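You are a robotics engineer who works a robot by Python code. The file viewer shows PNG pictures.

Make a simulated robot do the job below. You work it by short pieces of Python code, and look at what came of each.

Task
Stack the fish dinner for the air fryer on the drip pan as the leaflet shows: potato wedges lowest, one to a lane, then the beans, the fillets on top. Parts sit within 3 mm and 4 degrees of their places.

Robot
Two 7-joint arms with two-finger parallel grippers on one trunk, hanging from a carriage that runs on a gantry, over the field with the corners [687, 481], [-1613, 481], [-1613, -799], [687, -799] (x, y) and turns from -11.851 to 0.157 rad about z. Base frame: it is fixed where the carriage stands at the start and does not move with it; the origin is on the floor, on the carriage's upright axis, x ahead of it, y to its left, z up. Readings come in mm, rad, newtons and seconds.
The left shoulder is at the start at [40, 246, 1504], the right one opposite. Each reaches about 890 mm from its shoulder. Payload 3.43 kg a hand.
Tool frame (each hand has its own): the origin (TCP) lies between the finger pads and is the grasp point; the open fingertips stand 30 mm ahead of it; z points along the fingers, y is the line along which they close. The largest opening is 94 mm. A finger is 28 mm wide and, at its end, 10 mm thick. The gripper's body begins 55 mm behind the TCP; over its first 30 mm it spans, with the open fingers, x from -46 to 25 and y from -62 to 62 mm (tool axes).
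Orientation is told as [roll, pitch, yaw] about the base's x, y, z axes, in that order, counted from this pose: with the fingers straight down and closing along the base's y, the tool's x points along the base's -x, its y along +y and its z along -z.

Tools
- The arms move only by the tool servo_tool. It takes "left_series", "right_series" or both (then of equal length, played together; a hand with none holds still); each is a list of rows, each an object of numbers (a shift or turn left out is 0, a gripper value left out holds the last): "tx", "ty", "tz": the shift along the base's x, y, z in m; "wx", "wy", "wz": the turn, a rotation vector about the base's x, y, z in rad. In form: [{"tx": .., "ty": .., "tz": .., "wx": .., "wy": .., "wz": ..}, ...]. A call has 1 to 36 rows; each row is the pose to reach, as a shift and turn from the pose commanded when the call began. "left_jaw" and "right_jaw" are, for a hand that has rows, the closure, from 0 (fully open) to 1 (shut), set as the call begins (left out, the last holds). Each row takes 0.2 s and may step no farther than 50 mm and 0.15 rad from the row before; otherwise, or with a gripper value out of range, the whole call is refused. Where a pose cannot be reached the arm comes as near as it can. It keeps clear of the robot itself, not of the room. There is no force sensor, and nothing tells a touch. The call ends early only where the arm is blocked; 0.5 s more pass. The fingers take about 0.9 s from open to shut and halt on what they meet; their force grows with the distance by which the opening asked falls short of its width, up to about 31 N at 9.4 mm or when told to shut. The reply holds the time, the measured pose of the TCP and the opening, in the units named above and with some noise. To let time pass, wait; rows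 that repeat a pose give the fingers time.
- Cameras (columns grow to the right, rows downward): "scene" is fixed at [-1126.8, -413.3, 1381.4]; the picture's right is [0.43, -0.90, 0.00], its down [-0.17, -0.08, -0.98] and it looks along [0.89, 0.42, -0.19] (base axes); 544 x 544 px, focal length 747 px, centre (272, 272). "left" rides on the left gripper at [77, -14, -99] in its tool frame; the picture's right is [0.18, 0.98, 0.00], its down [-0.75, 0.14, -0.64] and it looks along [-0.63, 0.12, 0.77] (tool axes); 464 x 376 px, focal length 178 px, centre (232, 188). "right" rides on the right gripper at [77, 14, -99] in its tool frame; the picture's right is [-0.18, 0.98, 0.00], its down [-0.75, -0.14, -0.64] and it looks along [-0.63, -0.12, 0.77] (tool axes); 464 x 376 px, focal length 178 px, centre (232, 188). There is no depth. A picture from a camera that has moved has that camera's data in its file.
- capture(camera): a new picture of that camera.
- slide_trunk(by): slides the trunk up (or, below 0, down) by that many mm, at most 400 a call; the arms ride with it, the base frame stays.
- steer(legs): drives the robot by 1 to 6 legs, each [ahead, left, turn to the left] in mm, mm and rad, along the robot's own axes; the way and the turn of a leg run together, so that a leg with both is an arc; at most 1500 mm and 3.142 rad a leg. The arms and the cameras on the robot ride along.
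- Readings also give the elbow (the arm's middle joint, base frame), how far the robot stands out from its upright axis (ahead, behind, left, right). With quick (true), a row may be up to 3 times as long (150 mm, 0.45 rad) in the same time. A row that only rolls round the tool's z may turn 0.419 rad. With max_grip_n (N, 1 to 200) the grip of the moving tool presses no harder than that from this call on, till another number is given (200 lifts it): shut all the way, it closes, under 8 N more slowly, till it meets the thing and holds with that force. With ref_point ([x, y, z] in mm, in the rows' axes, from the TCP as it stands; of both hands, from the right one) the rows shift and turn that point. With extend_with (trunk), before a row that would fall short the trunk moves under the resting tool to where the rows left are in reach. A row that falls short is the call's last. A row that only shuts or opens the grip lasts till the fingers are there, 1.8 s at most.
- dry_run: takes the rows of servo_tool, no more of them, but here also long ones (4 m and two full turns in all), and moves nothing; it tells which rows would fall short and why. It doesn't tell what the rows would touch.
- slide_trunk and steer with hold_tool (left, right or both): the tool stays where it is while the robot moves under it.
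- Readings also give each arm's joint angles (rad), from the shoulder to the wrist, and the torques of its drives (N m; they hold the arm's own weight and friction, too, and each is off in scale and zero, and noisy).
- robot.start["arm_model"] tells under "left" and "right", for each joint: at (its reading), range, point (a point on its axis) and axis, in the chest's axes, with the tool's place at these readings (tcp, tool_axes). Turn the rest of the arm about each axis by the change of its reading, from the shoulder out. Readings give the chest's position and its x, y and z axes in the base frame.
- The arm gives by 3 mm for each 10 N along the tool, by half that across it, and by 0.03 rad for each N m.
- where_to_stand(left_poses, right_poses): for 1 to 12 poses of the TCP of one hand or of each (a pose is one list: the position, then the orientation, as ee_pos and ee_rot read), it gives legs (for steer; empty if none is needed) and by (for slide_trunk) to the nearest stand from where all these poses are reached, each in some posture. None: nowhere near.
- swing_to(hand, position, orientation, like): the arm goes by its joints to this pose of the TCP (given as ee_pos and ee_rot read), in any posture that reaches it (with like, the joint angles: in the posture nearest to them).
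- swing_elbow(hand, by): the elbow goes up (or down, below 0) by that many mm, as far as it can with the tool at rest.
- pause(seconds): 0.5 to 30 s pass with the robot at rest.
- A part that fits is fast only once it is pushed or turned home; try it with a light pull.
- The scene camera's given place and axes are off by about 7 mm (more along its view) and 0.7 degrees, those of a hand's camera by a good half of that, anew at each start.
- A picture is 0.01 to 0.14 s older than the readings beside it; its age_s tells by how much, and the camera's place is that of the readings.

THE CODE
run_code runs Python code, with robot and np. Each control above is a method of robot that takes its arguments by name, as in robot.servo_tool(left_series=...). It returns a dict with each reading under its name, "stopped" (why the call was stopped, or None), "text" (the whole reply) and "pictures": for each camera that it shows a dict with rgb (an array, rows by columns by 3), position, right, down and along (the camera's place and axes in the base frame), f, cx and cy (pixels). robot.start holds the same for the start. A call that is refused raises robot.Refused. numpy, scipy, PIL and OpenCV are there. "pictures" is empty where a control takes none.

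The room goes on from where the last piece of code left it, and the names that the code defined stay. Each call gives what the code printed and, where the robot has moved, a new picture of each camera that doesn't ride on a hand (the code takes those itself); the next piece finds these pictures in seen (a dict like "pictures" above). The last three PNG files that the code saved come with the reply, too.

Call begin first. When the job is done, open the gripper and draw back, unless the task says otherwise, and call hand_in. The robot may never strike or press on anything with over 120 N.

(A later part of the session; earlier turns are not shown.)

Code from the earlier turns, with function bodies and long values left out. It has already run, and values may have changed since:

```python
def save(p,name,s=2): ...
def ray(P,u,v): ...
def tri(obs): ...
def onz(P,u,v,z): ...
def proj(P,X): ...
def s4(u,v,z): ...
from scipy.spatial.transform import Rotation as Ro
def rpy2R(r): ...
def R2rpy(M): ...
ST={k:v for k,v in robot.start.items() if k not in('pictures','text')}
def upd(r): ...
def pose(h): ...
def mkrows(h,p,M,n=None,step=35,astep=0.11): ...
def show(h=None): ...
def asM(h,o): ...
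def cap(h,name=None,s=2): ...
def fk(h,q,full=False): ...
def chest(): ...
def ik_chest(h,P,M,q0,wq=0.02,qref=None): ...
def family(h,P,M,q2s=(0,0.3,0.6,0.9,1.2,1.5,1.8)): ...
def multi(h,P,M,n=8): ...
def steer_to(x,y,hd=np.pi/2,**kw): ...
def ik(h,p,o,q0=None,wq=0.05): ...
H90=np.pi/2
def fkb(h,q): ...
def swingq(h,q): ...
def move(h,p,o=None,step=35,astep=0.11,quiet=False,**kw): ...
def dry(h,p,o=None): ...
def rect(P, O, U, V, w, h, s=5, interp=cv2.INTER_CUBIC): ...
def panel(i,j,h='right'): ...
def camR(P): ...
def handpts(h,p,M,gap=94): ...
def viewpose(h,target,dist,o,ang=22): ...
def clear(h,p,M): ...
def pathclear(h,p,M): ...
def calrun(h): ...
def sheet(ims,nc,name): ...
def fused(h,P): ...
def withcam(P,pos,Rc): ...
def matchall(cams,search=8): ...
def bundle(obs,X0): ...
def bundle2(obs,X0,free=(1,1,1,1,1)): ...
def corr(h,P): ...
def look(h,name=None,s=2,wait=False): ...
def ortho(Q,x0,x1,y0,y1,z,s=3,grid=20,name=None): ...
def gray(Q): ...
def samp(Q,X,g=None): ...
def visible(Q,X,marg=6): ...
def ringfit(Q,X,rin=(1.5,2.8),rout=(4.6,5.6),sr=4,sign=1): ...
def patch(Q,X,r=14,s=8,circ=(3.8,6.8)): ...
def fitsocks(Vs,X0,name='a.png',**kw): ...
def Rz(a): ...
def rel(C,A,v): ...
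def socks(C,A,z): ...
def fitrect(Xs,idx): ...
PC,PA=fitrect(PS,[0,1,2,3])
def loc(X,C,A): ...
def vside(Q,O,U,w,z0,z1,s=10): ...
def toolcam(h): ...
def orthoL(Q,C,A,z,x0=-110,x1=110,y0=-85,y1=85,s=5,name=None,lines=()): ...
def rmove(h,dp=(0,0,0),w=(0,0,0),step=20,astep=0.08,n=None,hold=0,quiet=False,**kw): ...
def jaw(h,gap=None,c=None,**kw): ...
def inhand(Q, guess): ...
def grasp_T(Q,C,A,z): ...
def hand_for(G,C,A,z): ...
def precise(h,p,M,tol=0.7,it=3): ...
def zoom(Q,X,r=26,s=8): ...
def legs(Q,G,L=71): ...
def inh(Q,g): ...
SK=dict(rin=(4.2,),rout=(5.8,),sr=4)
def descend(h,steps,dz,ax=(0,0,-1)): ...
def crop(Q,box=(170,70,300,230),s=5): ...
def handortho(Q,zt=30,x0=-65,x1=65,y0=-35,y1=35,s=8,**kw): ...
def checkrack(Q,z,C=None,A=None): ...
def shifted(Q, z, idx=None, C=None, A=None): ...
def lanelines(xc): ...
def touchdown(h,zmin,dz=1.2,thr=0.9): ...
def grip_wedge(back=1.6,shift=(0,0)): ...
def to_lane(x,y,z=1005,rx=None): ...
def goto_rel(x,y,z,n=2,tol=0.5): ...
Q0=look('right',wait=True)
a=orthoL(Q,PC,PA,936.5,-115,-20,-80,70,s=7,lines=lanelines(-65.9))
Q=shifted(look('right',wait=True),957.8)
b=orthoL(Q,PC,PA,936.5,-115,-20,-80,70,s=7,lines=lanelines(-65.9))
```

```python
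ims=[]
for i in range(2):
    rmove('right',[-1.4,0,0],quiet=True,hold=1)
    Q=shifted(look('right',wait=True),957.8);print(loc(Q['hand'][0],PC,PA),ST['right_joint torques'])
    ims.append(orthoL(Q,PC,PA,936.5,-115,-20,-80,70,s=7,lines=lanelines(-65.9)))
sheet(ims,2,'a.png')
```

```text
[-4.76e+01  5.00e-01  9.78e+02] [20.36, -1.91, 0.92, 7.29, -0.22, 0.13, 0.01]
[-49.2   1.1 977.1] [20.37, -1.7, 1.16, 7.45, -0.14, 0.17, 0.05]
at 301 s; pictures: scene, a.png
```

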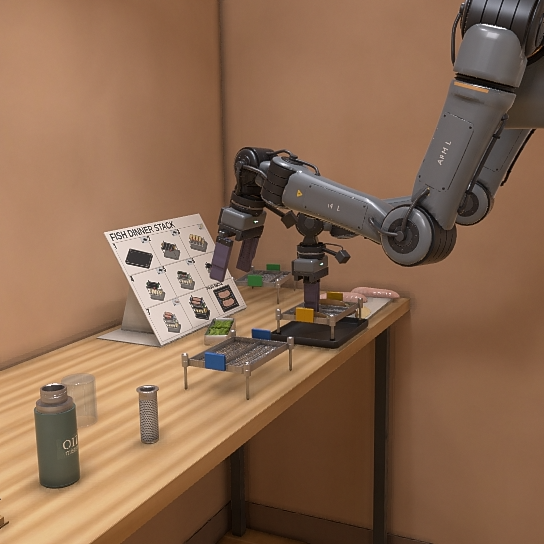

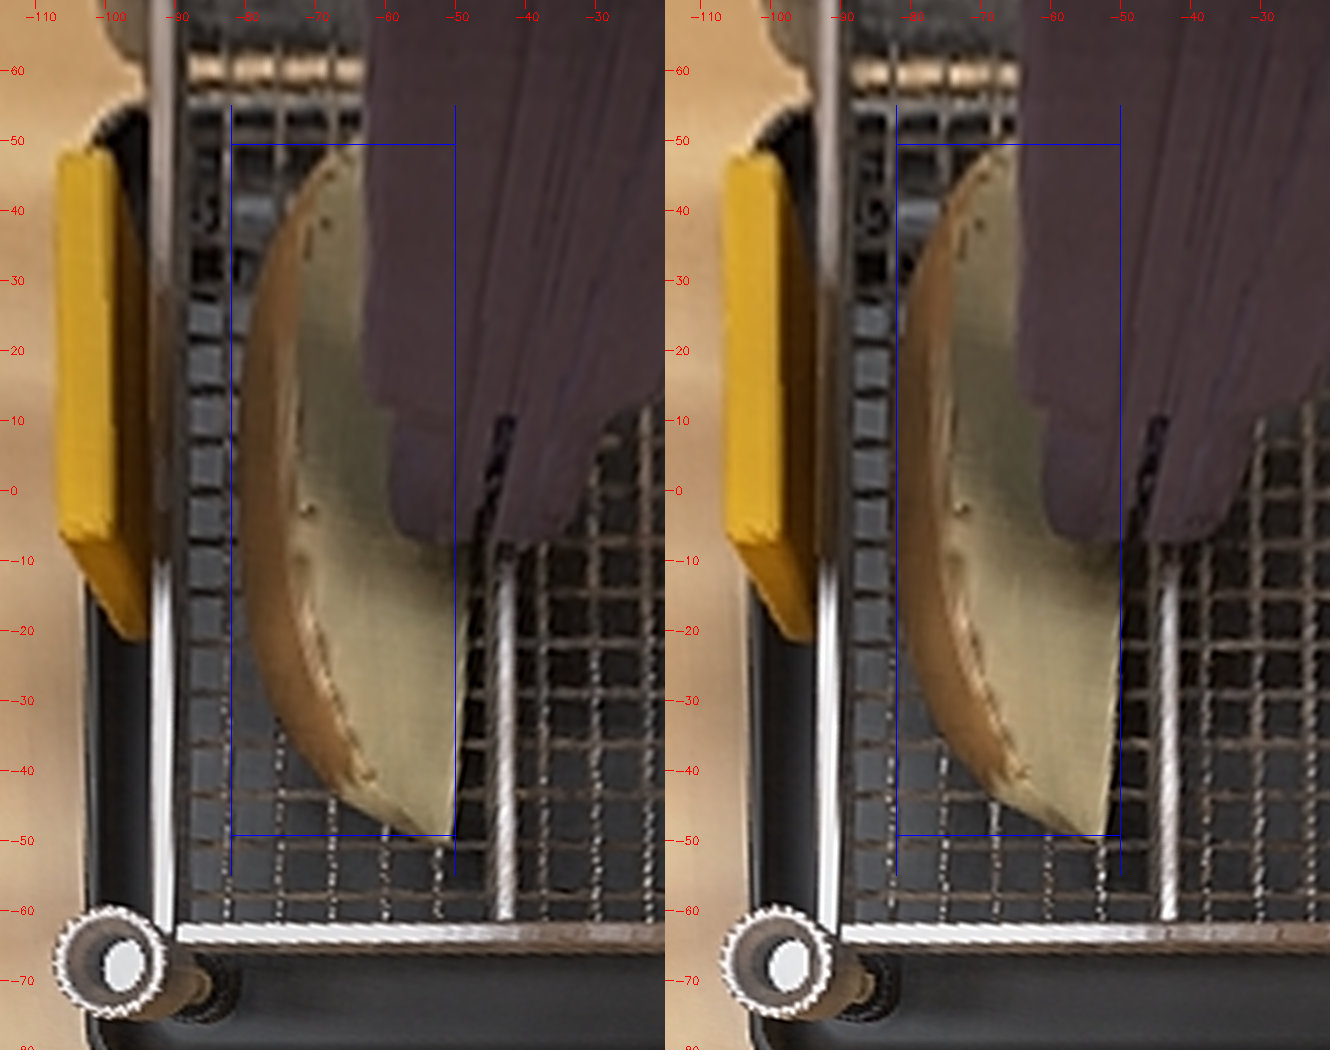

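```python
rmove('right',[3,0,2],quiet=True,hold=1)
rmove('right',[0,0,60],step=12,quiet=True)
Q=shifted(look('right',wait=True),957.8);orthoL(Q,PC,PA,936.5,-115,115,-80,70,s=5,lines=lanelines(-65.9)+lanelines(65.9),name='b')
jaw('right',gap=60)
steer_to(500,-270)
W2A=np.pi;W2C=np.array([716,257,0.])
move('right',rel(W2C,W2A,[30,0,1020]),[0,0,W2A])
move('right',rel(W2C,W2A,[10,0,960]),[0,0,W2A]);Q=look('right',wait=True)
orthoL(Q,W2C,W2A,890,-65,65,-40,75,s=7,name='a');print(loc(Q['position'],W2C,W2A))
```

```text
right gap 60.2
robot [499.2, -270.9, 1.568] [502.8, -270.0, 1531.6]
right [685.7, 256.7, 1020.6] [0.004, -0.001, 3.142] gap 60.2 elb [739.8, -71.2, 1227.4] q [0.393, -0.03, 0.045, 1.208, -0.963, -1.625, -0.642]
right [704.1, 259.1, 961.4] [-0.001, -0.002, 3.138] gap 60.2 elb [778.5, -63.2, 1237.0] q [0.421, 0.101, -0.14, 1.028, -0.836, -1.367, -0.658]
[ -69.8   13.7 1064.8]
at 313 s; pictures: scene, b.png, a.png
```

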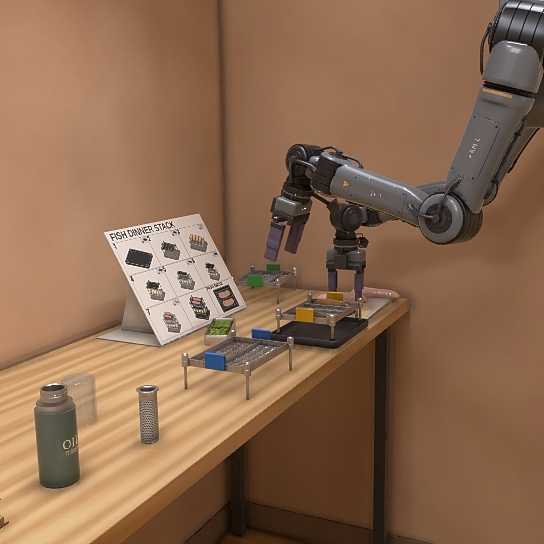

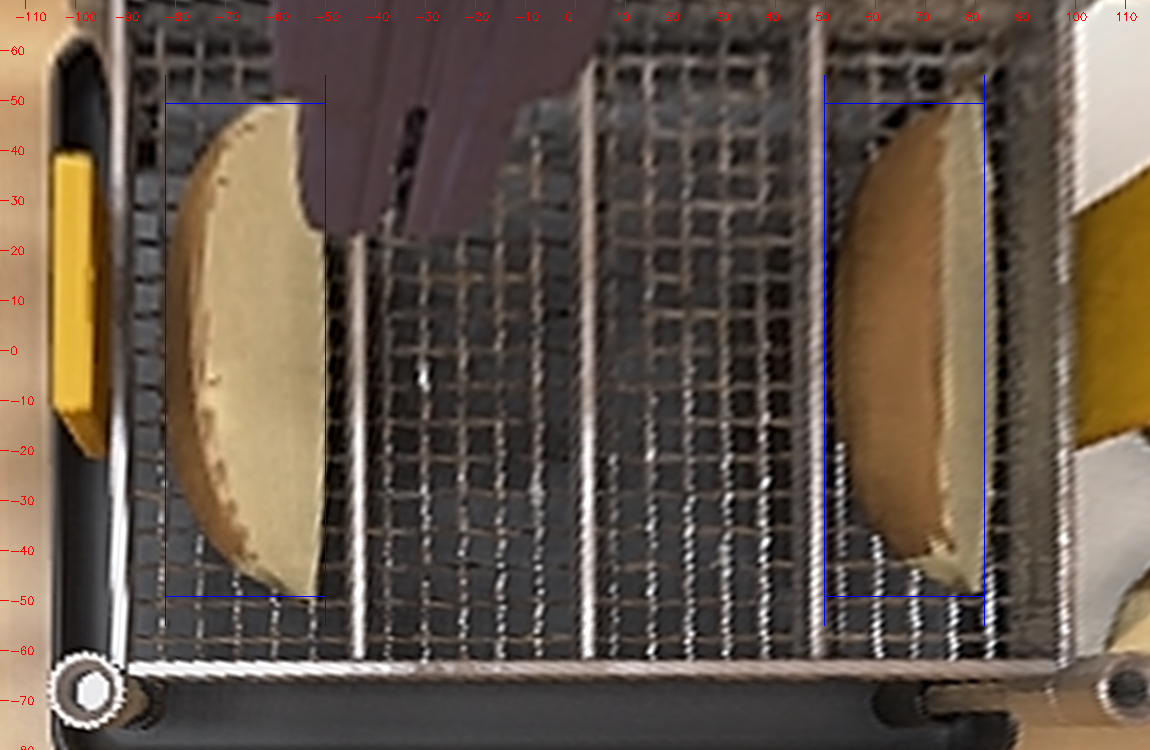

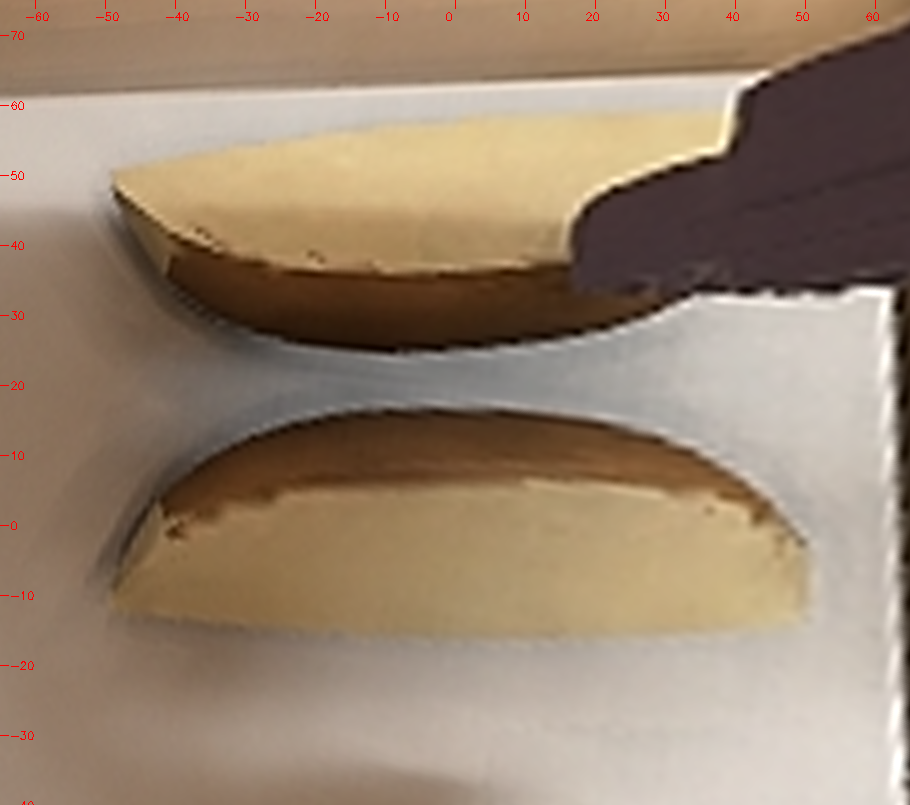

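```python
W2A-=0.02
M=rpy2R([0,0,W2A]);p=rel(W2C,np.pi,[0.3,-14.5,948])
move('right',p,M,step=10);Q=precise('right',p,M,it=2)
rmove('right',[0,0,-14],step=3);Qa=look('right');print(ST['right_joint torques'])
rmove('right',Rz(W2A)@[0,-12,0],step=2)
rmove('right',Rz(W2A)@[0,3,0],step=2)
Q=look('right',wait=True)
sheet([orthoL(q,W2C,np.pi,890,-65,65,-50,70,s=6) for q in (Qa,Q)],2,'a.png');print(loc(Q['hand'][0],W2C,np.pi))
```

```text
right [714.0, 270.9, 948.5] [-0.003, 0.005, 3.126] gap 60.2 elb [784.4, -51.8, 1244.8] q [0.469, 0.124, -0.194, 0.929, -0.768, -1.293, -0.689]
err [-0.5  1.1  0.2] [-0.0061 -0.0004  0.0041]
right [717.0, 271.0, 934.6] [0.007, 0.0, 3.125] gap 60.2 elb [787.2, -42.6, 1250.5] q [0.499, 0.127, -0.225, 0.843, -0.726, -1.239, -0.721]
[23.25, 0.24, 1.7, 6.75, -0.08, 0.14, 0.01]
right [717.3, 283.5, 933.1] [0.007, 0.0, 3.125] gap 60.2 elb [783.5, -29.0, 1259.9] q [0.55, 0.119, -0.241, 0.764, -0.695, -1.213, -0.75]
right [715.2, 281.8, 933.9] [0.007, 0.0, 3.125] gap 60.2 elb [784.3, -34.3, 1257.0] q [0.538, 0.12, -0.241, 0.782, -0.698, -1.216, -0.744]
[ 9.000e-01 -2.470e+01  9.338e+02]
at 320 s; pictures: scene, a.png
```

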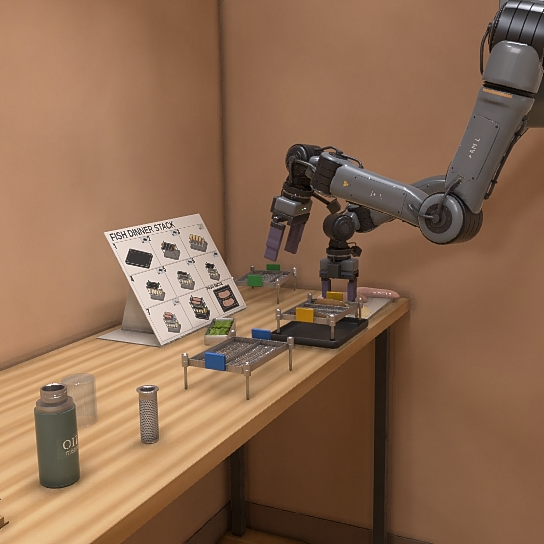

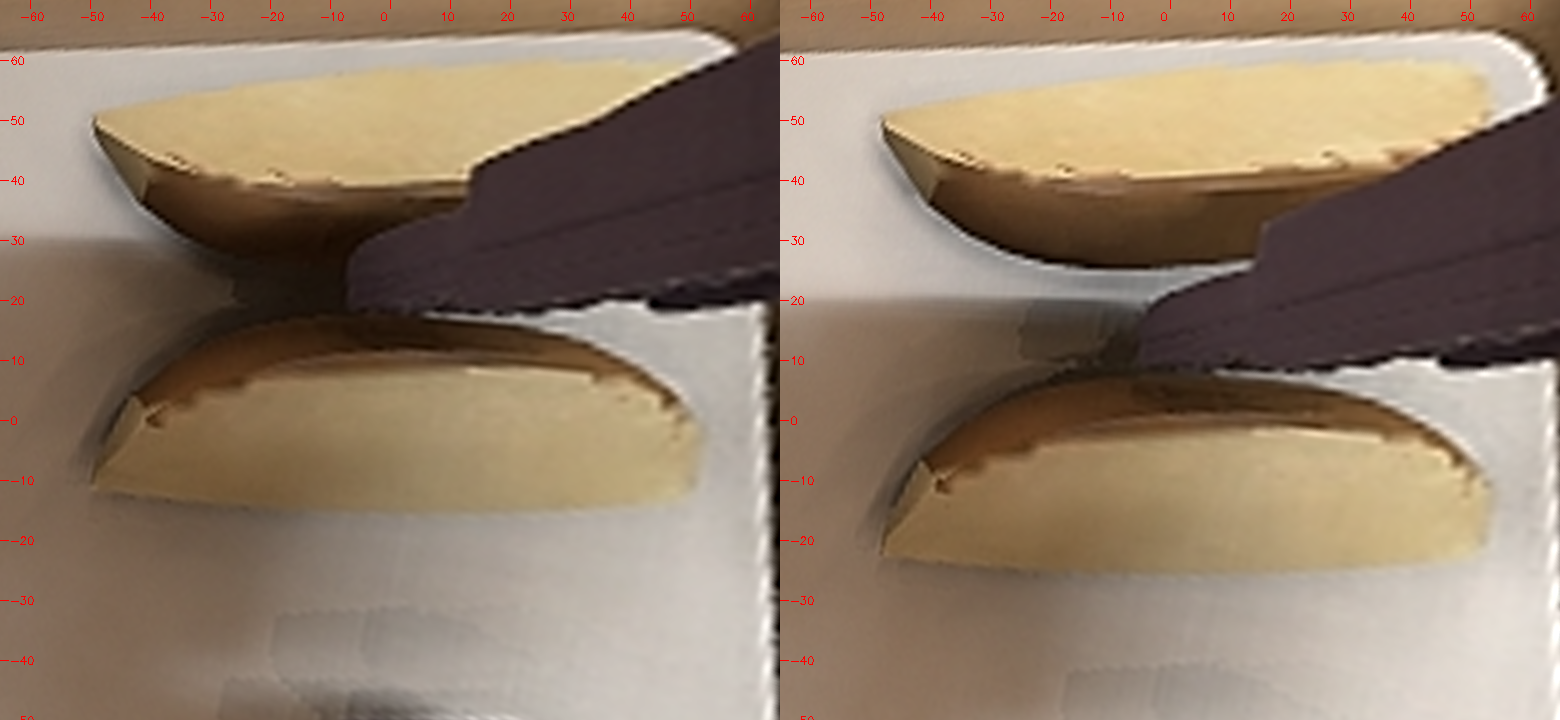

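```python
rmove('right',[0,0,12],step=4,quiet=True)
jaw('right',gap=42)
W2C=rel(W2C,np.pi,[1.2,-9.2,0]);W2A=np.pi
M=rpy2R([0,0,W2A]);p=rel(W2C,W2A,[0,0,940])
move('right',p,M,step=10);Q=precise('right',p,M,it=2)
rmove('right',[0,0,-17],step=3)
Q=touchdown('right',914)
Q=grip_wedge()
```

```text
right gap 42.3
right [714.5, 266.5, 940.8] [-0.003, 0.005, 3.141] gap 42.3 elb [788.7, -49.1, 1242.8] q [0.464, 0.133, -0.215, 0.916, -0.764, -1.269, -0.695]
err [-1.3  0.4  0.3] [ 0.0013  0.0048 -0.0021]
right [713.4, 263.6, 923.3] [-0.001, 0.004, 3.139] gap 42.3 elb [788.2, -47.5, 1246.7] q [0.48, 0.136, -0.262, 0.85, -0.709, -1.206, -0.721]
922.1 [714.8 266.  921.3] [-0.32  0.46]
920.9 [715.  264.8 919.7] [-0.23  0.83]
919.7 [714.9 264.8 919.7] [1.15 1.51]
right gap 30.1
30.1 [714.1 265.7 920.3]
30.1
at 334 s; pictures: scene, a.png
```

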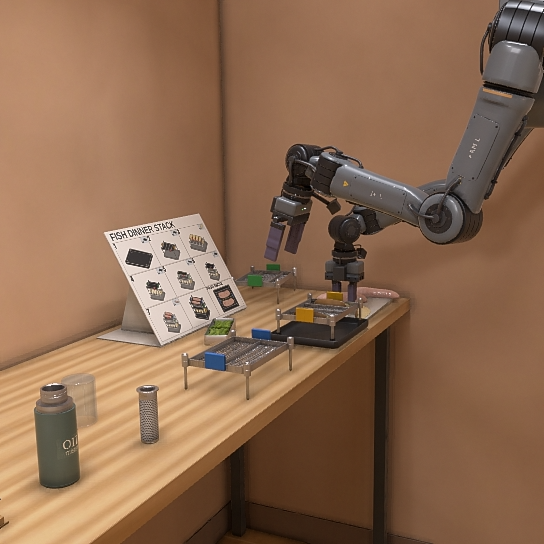

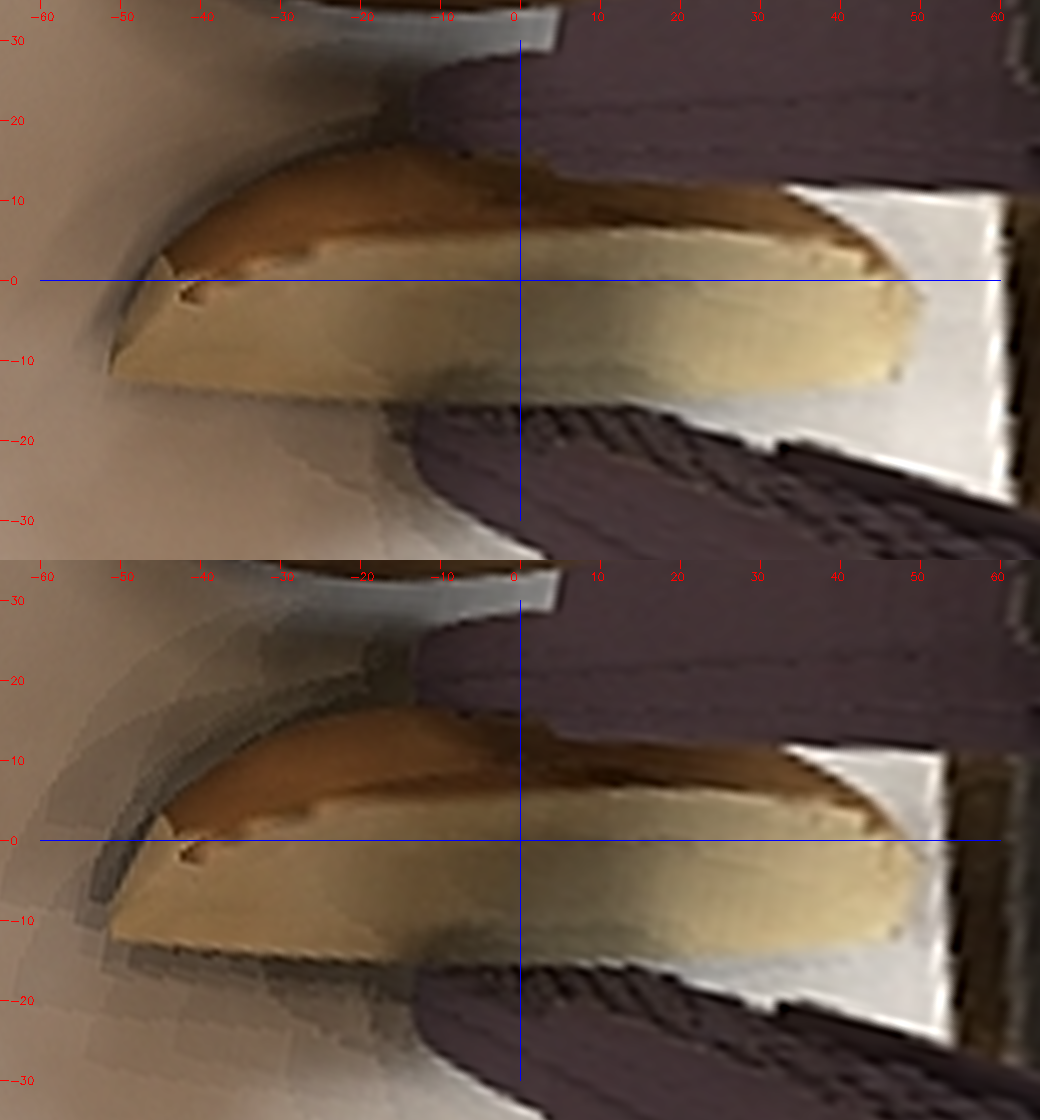

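```python
def place_inner(xc,yh):
    Q=to_lane(xc-0.4,yh,1005)
    Q=goto_rel(xc-0.4,yh,980,n=1)
    Q=goto_rel(xc-0.4,yh,976,n=2,tol=0.6)
    a=orthoL(Q,PC,PA,946,xc-48,xc+48,-80,70,s=7,lines=lanelines(xc))
    jaw('right',gap=34)
    Q0=look('right',wait=True);checkrack(Q0,957.8);Q=shifted(Q0,957.8);print(loc(Q['hand'][0],PC,PA),ST['right_joint torques'],ST['right_finger_gap'])
    b=orthoL(Q,PC,PA,936.5,xc-48,xc+48,-80,70,s=7,lines=lanelines(xc));sheet([a,b],2,'a.png')
rmove('right',[0,0,105],step=20,quiet=True)
move('right',[715,265,1035],[0,0,H90+PA],astep=0.1)
steer_to(330,-270)
place_inner(21.9,1.8)
```

```text
right [717.4, 264.7, 1036.1] [0.001, -0.002, 1.565] gap 30.1 elb [739.5, -95.9, 1215.2] q [0.321, -0.031, 0.014, 1.351, -0.318, -1.674, 0.314]
robot [329.7, -268.9, 1.57] [330.6, -269.4, 1531.2]
  socket 0 [-1.1 -0.1  0. ] 0.65
  socket 1 [-1.4  0.1  0. ] 0.2
[ 21.4   1.6 995.8] [ 0.00080013 -0.00109538  0.00456946]
[ 21.2   1.7 980.2] [19.92, -1.32, 0.95, 7.32, -0.14, 0.11, 0.03]
[ 21.2   1.4 975.6] [20.26, -1.22, 1.31, 7.47, -0.18, 0.12, 0.06]
right gap 34.0
  socket 0 [-0.9  0.1  0. ] 0.5
  socket 1 [-1.3  0.   0. ] 0.27
[ 21.2   1.4 975.6] [20.22, -1.11, 0.75, 7.34, -0.11, 0.14, 0.04] 34.0
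at 352 s; pictures: scene, a.png
```

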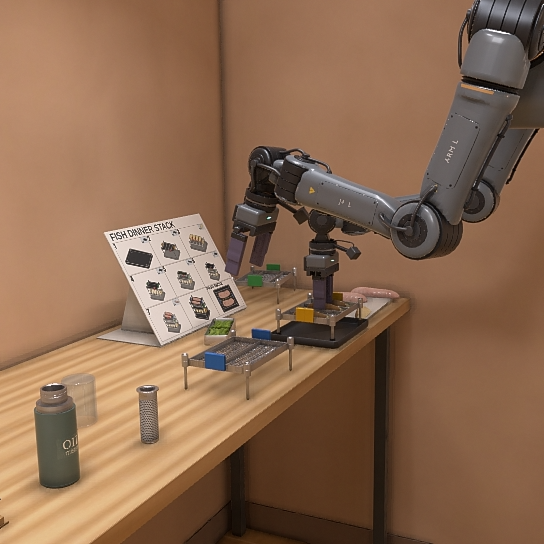

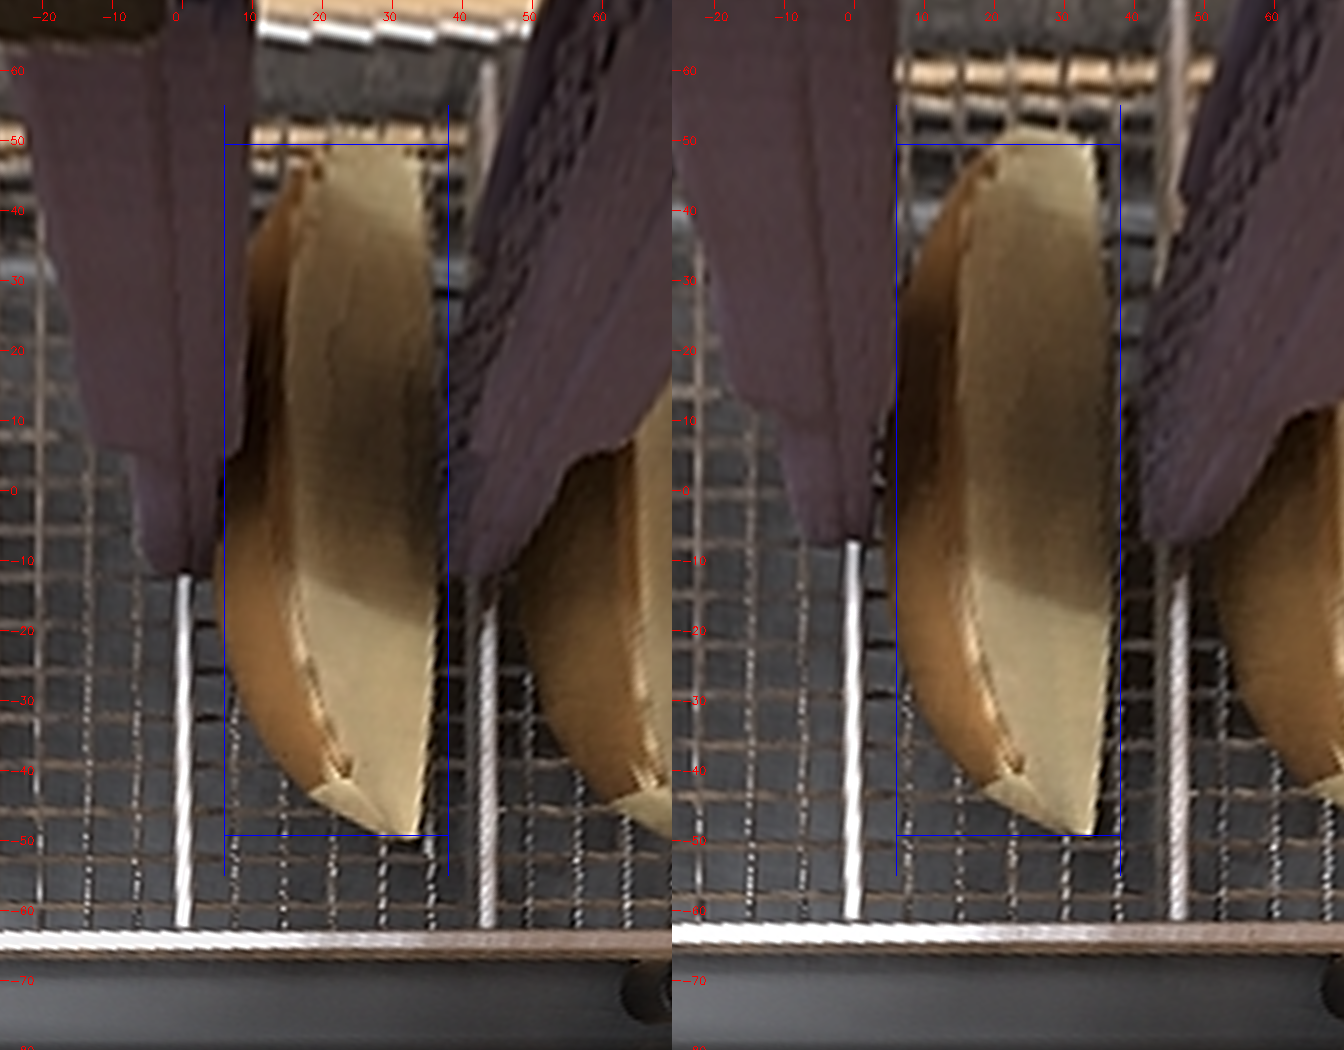

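```python
jaw('right',gap=29.3)
Q=shifted(look('right',wait=True),957.8);b=orthoL(Q,PC,PA,936.5,21.9-48,21.9+48,-80,70,s=7,lines=lanelines(21.9),name='b')
jaw('right',gap=33)
rmove('right',[0,0,20],step=5,quiet=True);rmove('right',[0,0,40],quiet=True)
jaw('right',gap=50)
steer_to(520,-310)
W1A=np.radians(4.5);W1C=np.array([716,215,0.])
move('right',rel(W1C,W1A,[25,0,1030]),[0,0,W1A])
move('right',rel(W1C,W1A,[20,0,965]),[0,0,W1A]);Q=look('right',wait=True)
orthoL(Q,W1C,W1A,890,-65,65,-40,40,s=7,name='a');print(loc(Q['position'],W1C,W1A))
```

```text
right gap 28.9
right gap 32.7
right gap 49.7
robot [520.4, -306.7, 1.569] [522.1, -307.8, 1531.3]
right [741.0, 218.5, 1029.0] [0.0, -0.005, 0.08] gap 49.7 elb [763.0, -139.4, 1216.0] q [0.3, -0.002, -0.157, 1.367, 0.403, -1.672, 1.241]
right [735.3, 215.0, 962.9] [-0.006, 0.005, 0.079] gap 49.7 elb [746.3, -137.0, 1217.6] q [0.309, -0.065, -0.08, 1.168, 0.375, -1.478, 1.213]
[ -60.    15.1 1067.9]
at 367 s; pictures: scene, b.png, a.png
```

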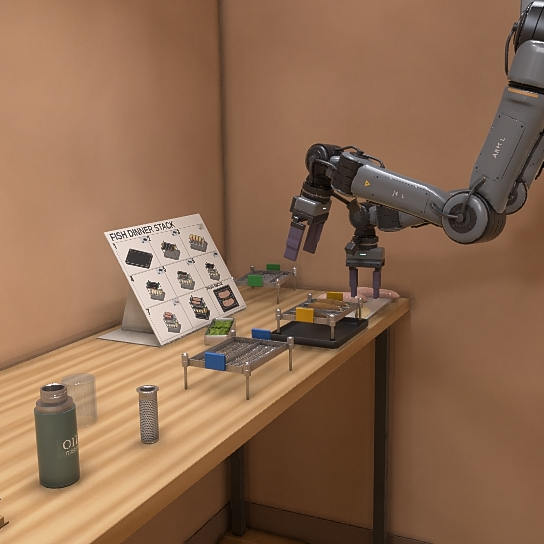

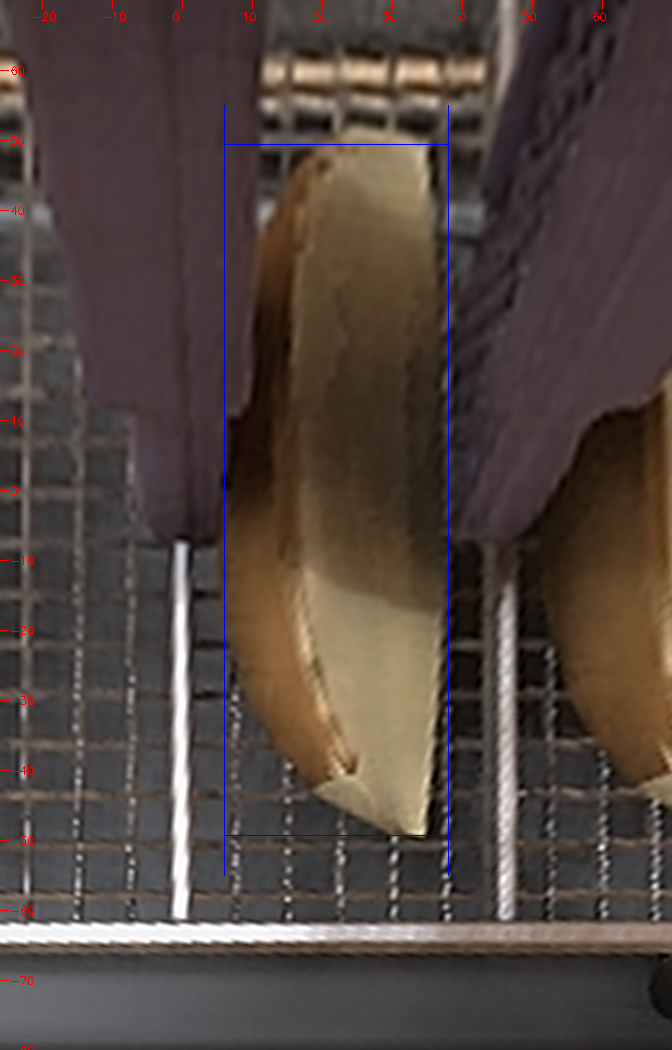

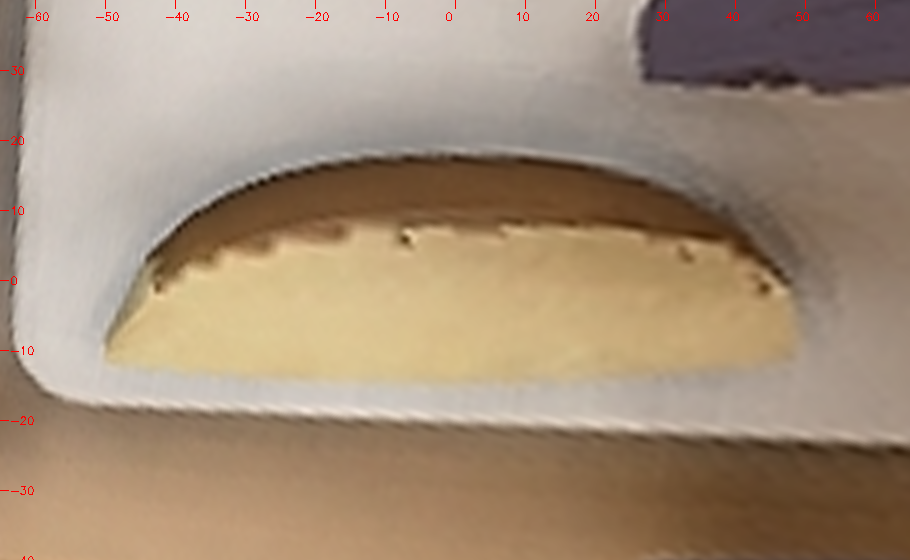

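```python
jaw('right',gap=41)
W1C=rel(W1C,W1A,[-0.5,1.7,0]);W1A+=0.003
M=rpy2R([0,0,W1A]);p=rel(W1C,W1A,[0,0,944])
move('right',p,M,step=10);Q=precise('right',p,M,it=2)
rmove('right',[0,0,-21],step=3)
Q=touchdown('right',914)
Q=grip_wedge(back=1.3)
```

```text
right gap 41.1
right [715.3, 218.2, 946.2] [-0.002, -0.005, 0.08] gap 41.1 elb [732.7, -125.7, 1219.6] q [0.337, -0.094, -0.099, 1.07, 0.382, -1.405, 1.239]
err [-0.5  0.3 -0.7] [ 0.0045 -0.0015 -0.0026]
right [716.1, 215.5, 924.6] [0.002, -0.002, 0.079] gap 41.1 elb [730.0, -124.1, 1227.8] q [0.34, -0.108, -0.061, 1.004, 0.36, -1.332, 1.236]
924.0 [716.1 215.3 923.5] [-0.68 -0.21]
922.8 [715.5 217.6 923. ] [ 0.2  -0.47]
921.6 [714.7 216.8 920.8] [-0.69 -0.37]
920.4 [715.9 217.6 919.7] [0.32 0.32]
919.2 [715.9 217.6 919.7] [1.69 1.47]
right gap 30.4
30.4 [716.7 216.6 920. ]
30.4
at 381 s; pictures: scene, a.png
```

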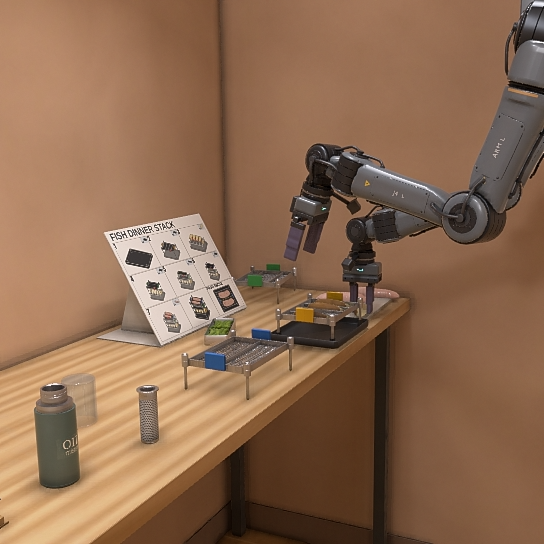

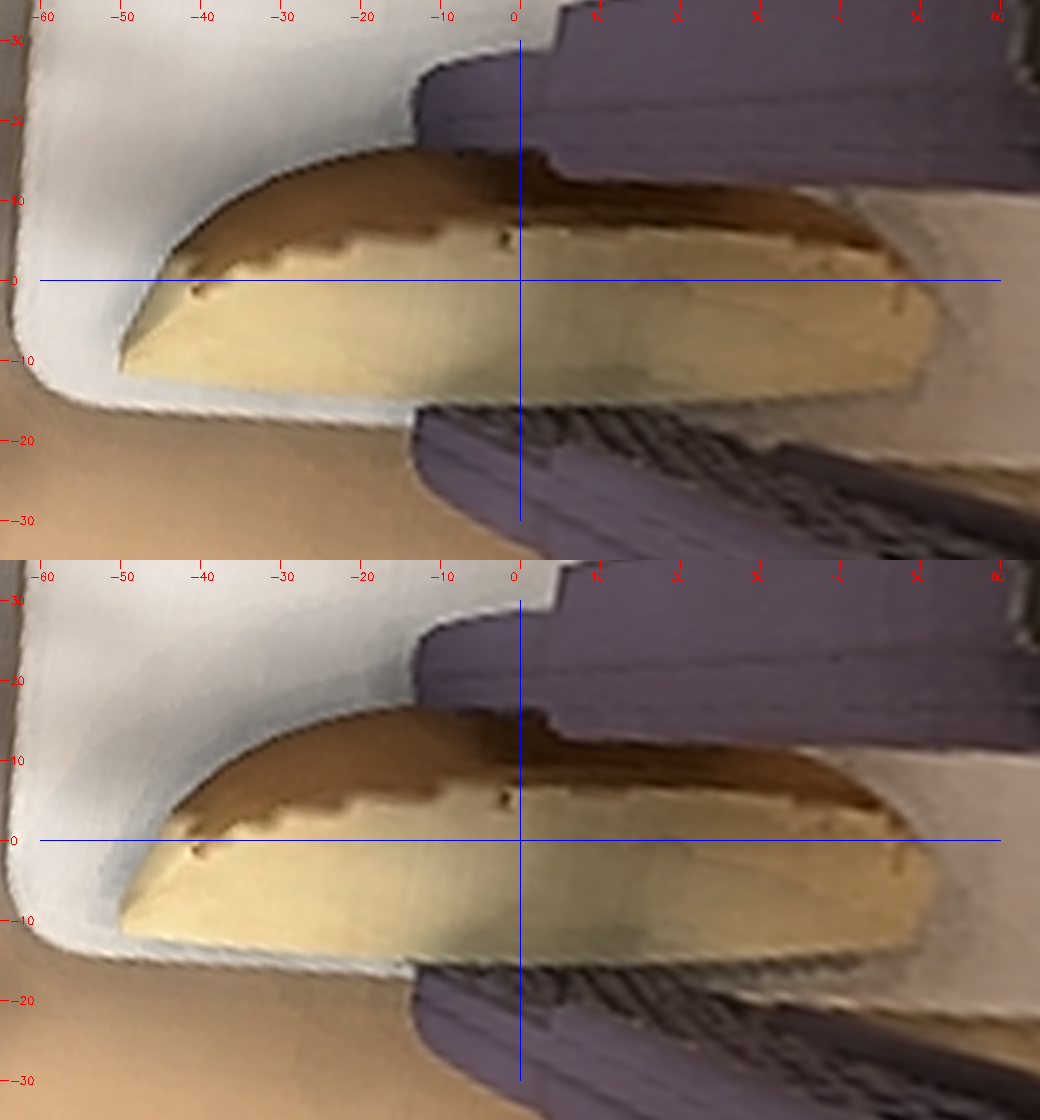

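```python
rmove('right',[0,0,105],step=20,quiet=True)
move('right',[730,225,1035],[0,0,H90+PA],astep=0.1)
steer_to(290,-270)
place_inner(-21.3,0.3)
```

```text
right [729.2, 223.1, 1036.3] [0.006, -0.003, 1.561] gap 30.4 elb [754.2, -134.7, 1217.8] q [0.304, -0.035, -0.016, 1.375, -0.211, -1.681, 0.246]
robot [296.3, -271.5, 1.564] [295.0, -270.3, 1529.8]
  socket 0 [-1.1  0.7  0. ] 0.59
  socket 1 [-1.   0.7  0. ] 0.29
[-2.220e+01  2.000e-01  9.956e+02] [-0.00161612  0.00082339 -0.00029205]
[-2.140e+01 -2.000e-01  9.797e+02] [20.21, -1.97, 1.08, 7.41, -0.13, 0.15, 0.02]
[-2.150e+01  5.000e-01  9.768e+02] [20.19, -1.89, 0.78, 7.16, -0.17, 0.11, 0.04]
right gap 34.4
  socket 0 [-0.6  0.3  0. ] 0.63
  socket 1 [-0.8  0.1  0. ] 0.34
[-2.150e+01  5.000e-01  9.768e+02] [20.21, -1.78, 0.63, 7.52, -0.17, 0.11, -0.02] 34.4
at 400 s; pictures: scene, a.png
```

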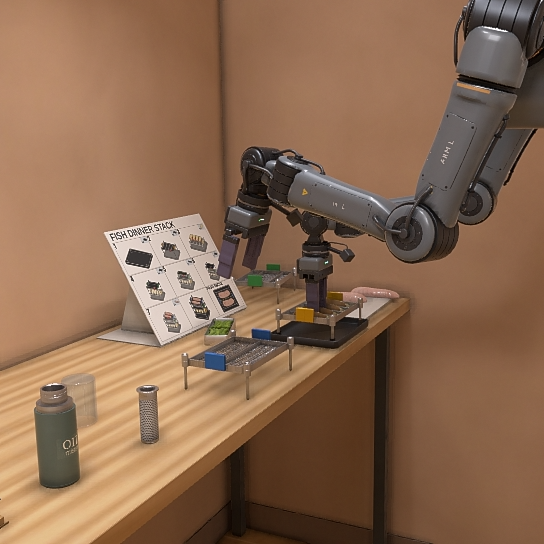

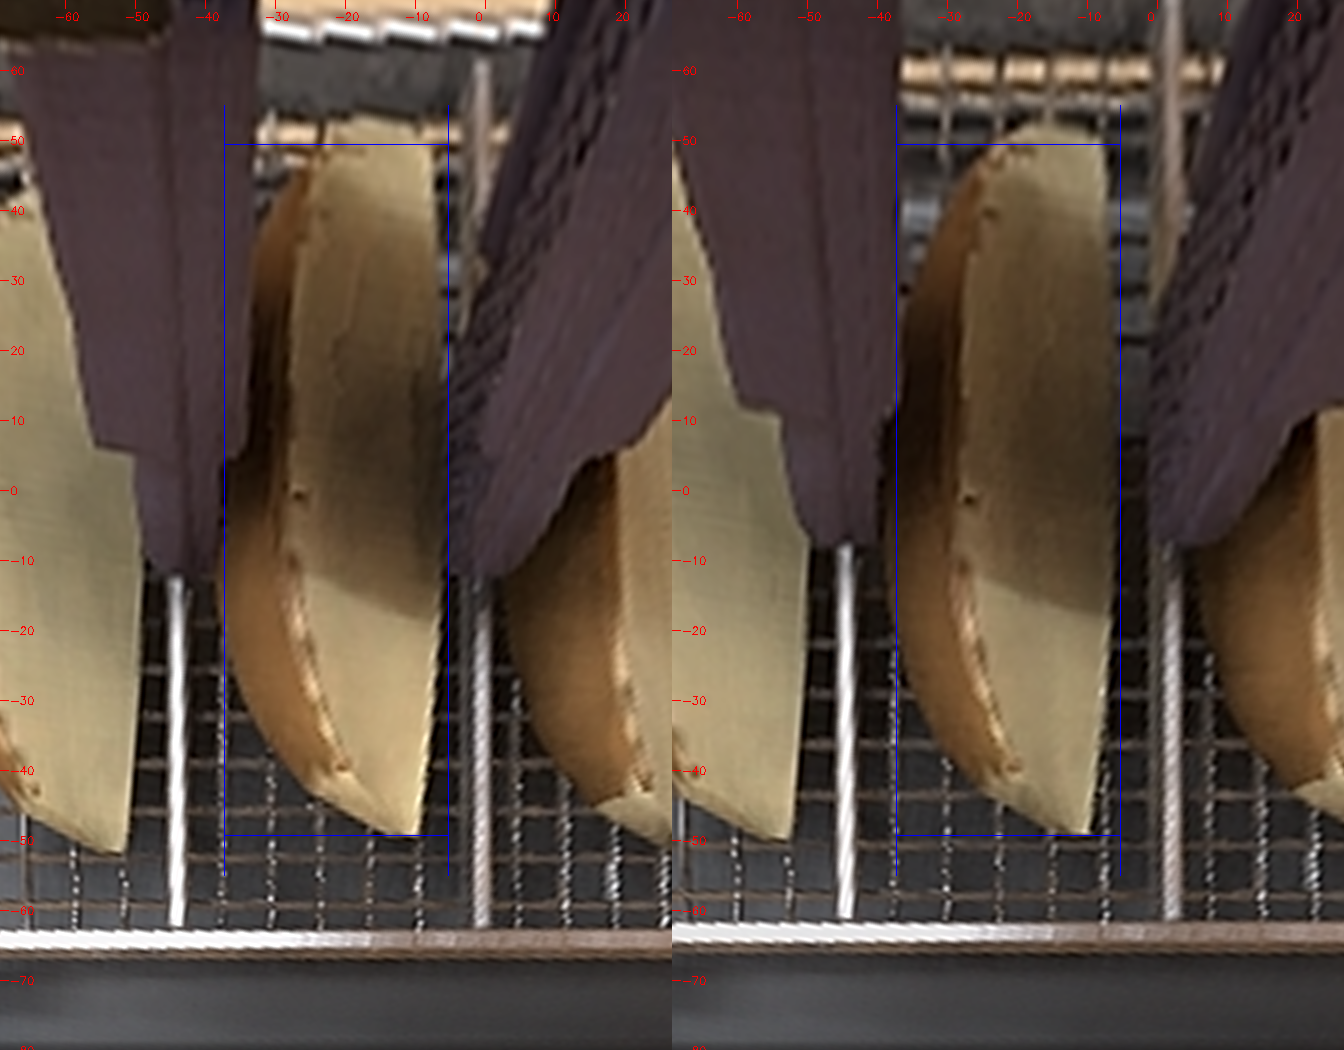

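```python
rmove('right',[0,0,20],step=5,quiet=True);rmove('right',[0,0,30],quiet=True)
jaw('right',c=0)
V=[]
for p in ([541,255,1030],[585,255,1020],[470,255,1020],[470,330,1035],[585,330,1035]):
    move('right',p,[0,0,H90],quiet=True);V.append(look('right',wait=True))
YS=fitsocks(V,socks(PC,PA,957.8),**SK);C1,A1=fitrect(YS,[0,1,2,3])
LL=sum([lanelines(x) for x in(-65.8,-21.9,21.9,65.8)],[])
orthoL(shifted(V[0],957.8),PC,PA,936.5,-115,115,-80,80,s=6,lines=LL,name='b');
```

```text
right gap 94.1
    [429.9 189.8 957.8] 0.68    [431.  190.6 957.8] 0.56    [430.3 190.3 957.8] 0.54
 (array([430. , 190.3, 957.1]), [0.6, 0.5, 0.2])
    [617.6 187.7 957.8] 0.25    [618.7 188.6 957.8] 0.35    [617.7 188.6 957.8] 0.3
 (array([618.8, 188.4, 956.4]), [0.7, 0.4, 0.3])
    [618.9 326.6 957.8] 0.24    [620.5 325.6 957.8] 0.29    [619.  326.1 957.8] 0.13
 (array([618.4, 324.8, 960. ]), [0.2, 0.2, 0.3])
    [432.4 328.2 957.8] 0.37    [430.8 327.8 957.8] 0.41    [430.8 328.5 957.8] 0.34    [431.5 327.1 957.8] 0.58
 (array([430.9, 328.5, 956.8]), [0.9, 0.2, 0.4, 1.0])
C [524.52 258.  ] A -0.0103 res [[0.2, 0.3], [1.0, 0.4], [-0.8, -1.2], [-0.3, 0.5]]
at 412 s; pictures: scene, a.png, b.png
```

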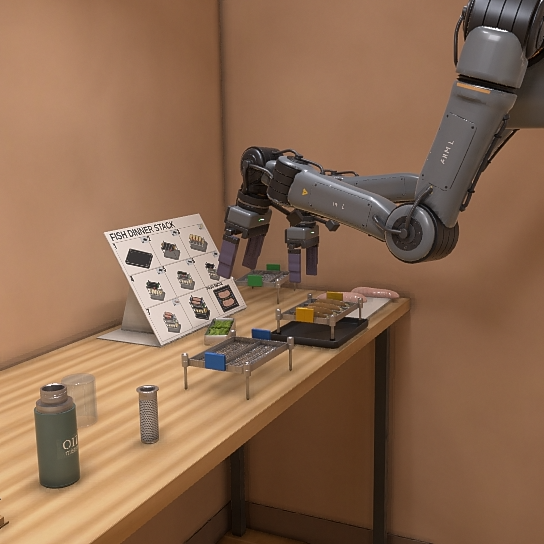

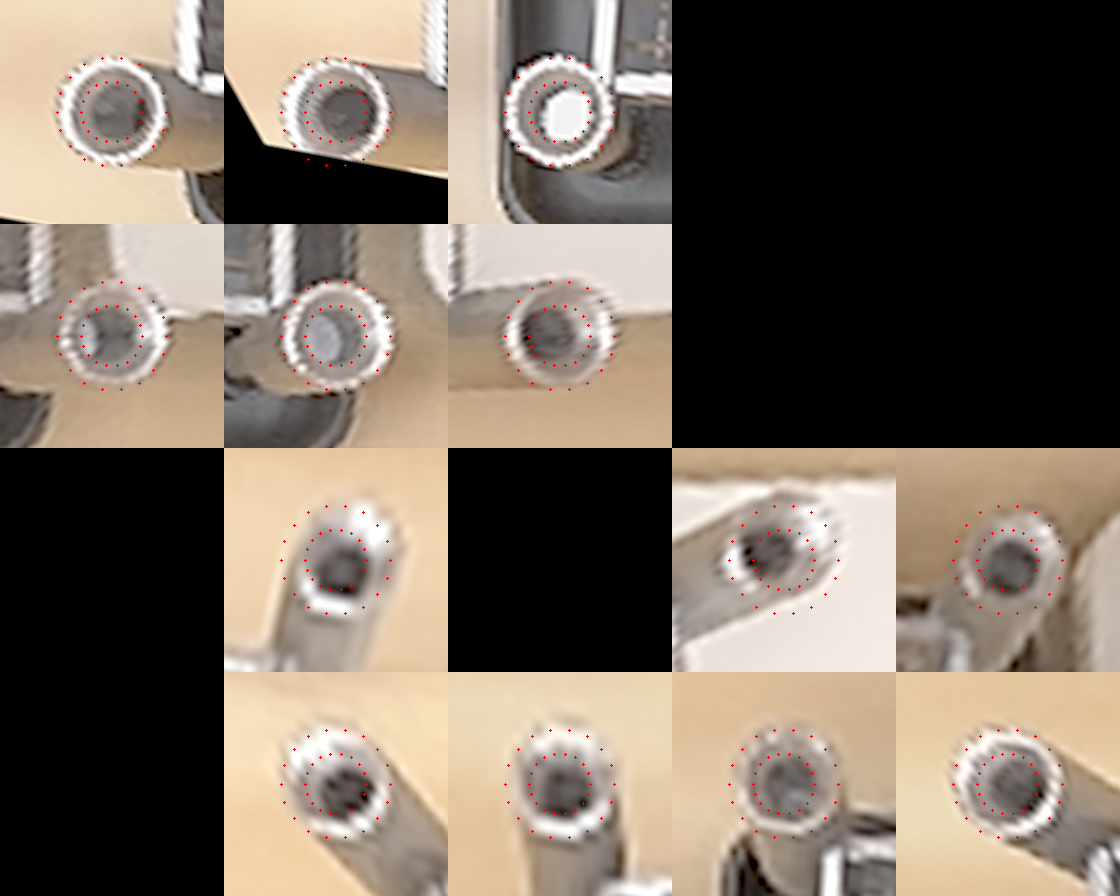

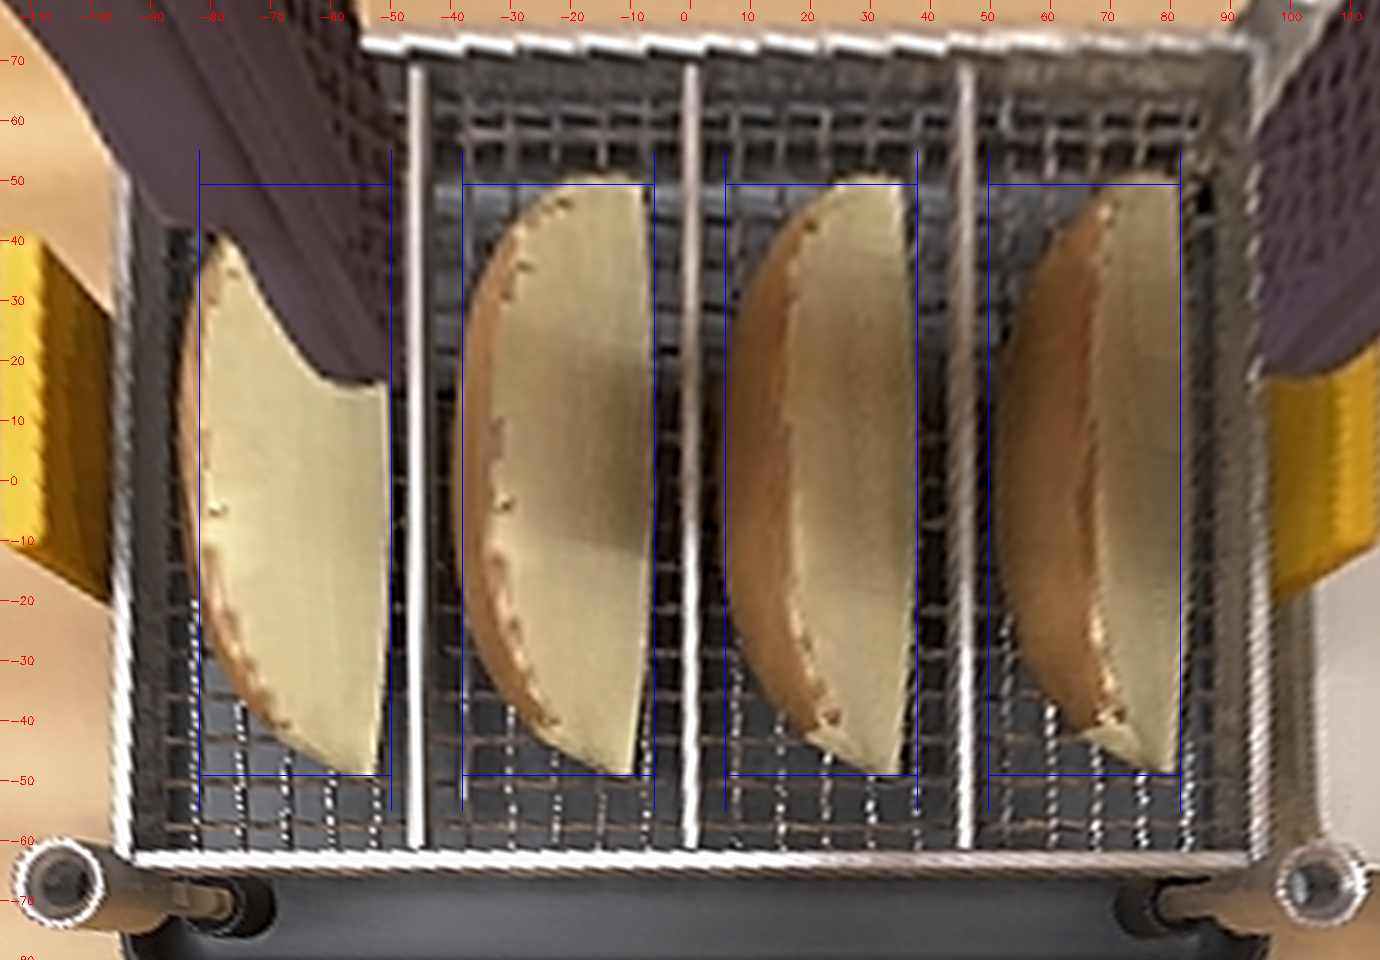

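```python
PC=np.array([524.7,258.2,0]);PA=-0.0098
move('right',[545,280,1070],[0,0,0.15],astep=0.1)
steer_to(560,0);show()
move('right',[830,550,1070],[0,0,0.15])
G1=look('right','b',3,wait=True);ortho(G1,700,1000,430,700,951.8,s=4,name='a');
```

```text
right [545.0, 280.6, 1069.1] [0.002, 0.0, 0.149] gap 94.1 elb [551.3, -76.4, 1230.3] q [0.387, 0.037, -0.14, 1.356, 0.489, -1.754, 1.052]
robot [564.0, -3.9, 1.575] [562.9, -0.8, 1530.6]
left [423.2, 549.5, 1130.2] [-0.003, -0.298, 1.57] gap 94.2 elb [327.0, 160.2, 1215.0] q [0.274, -0.002, -0.262, 1.67, -0.061, -1.648, 0.319]
right [808.6, 548.6, 1067.2] [0.001, 0.0, 0.156] gap 94.1 elb [814.9, 195.7, 1230.8] q [0.386, 0.037, -0.14, 1.356, 0.489, -1.754, 1.051]
right [830.2, 550.9, 1070.5] [0.001, 0.003, 0.148] gap 94.1 elb [821.5, 199.5, 1228.3] q [0.393, 0.051, -0.096, 1.351, 0.478, -1.756, 1.023]
at 419 s; pictures: scene, b.png, a.png
```

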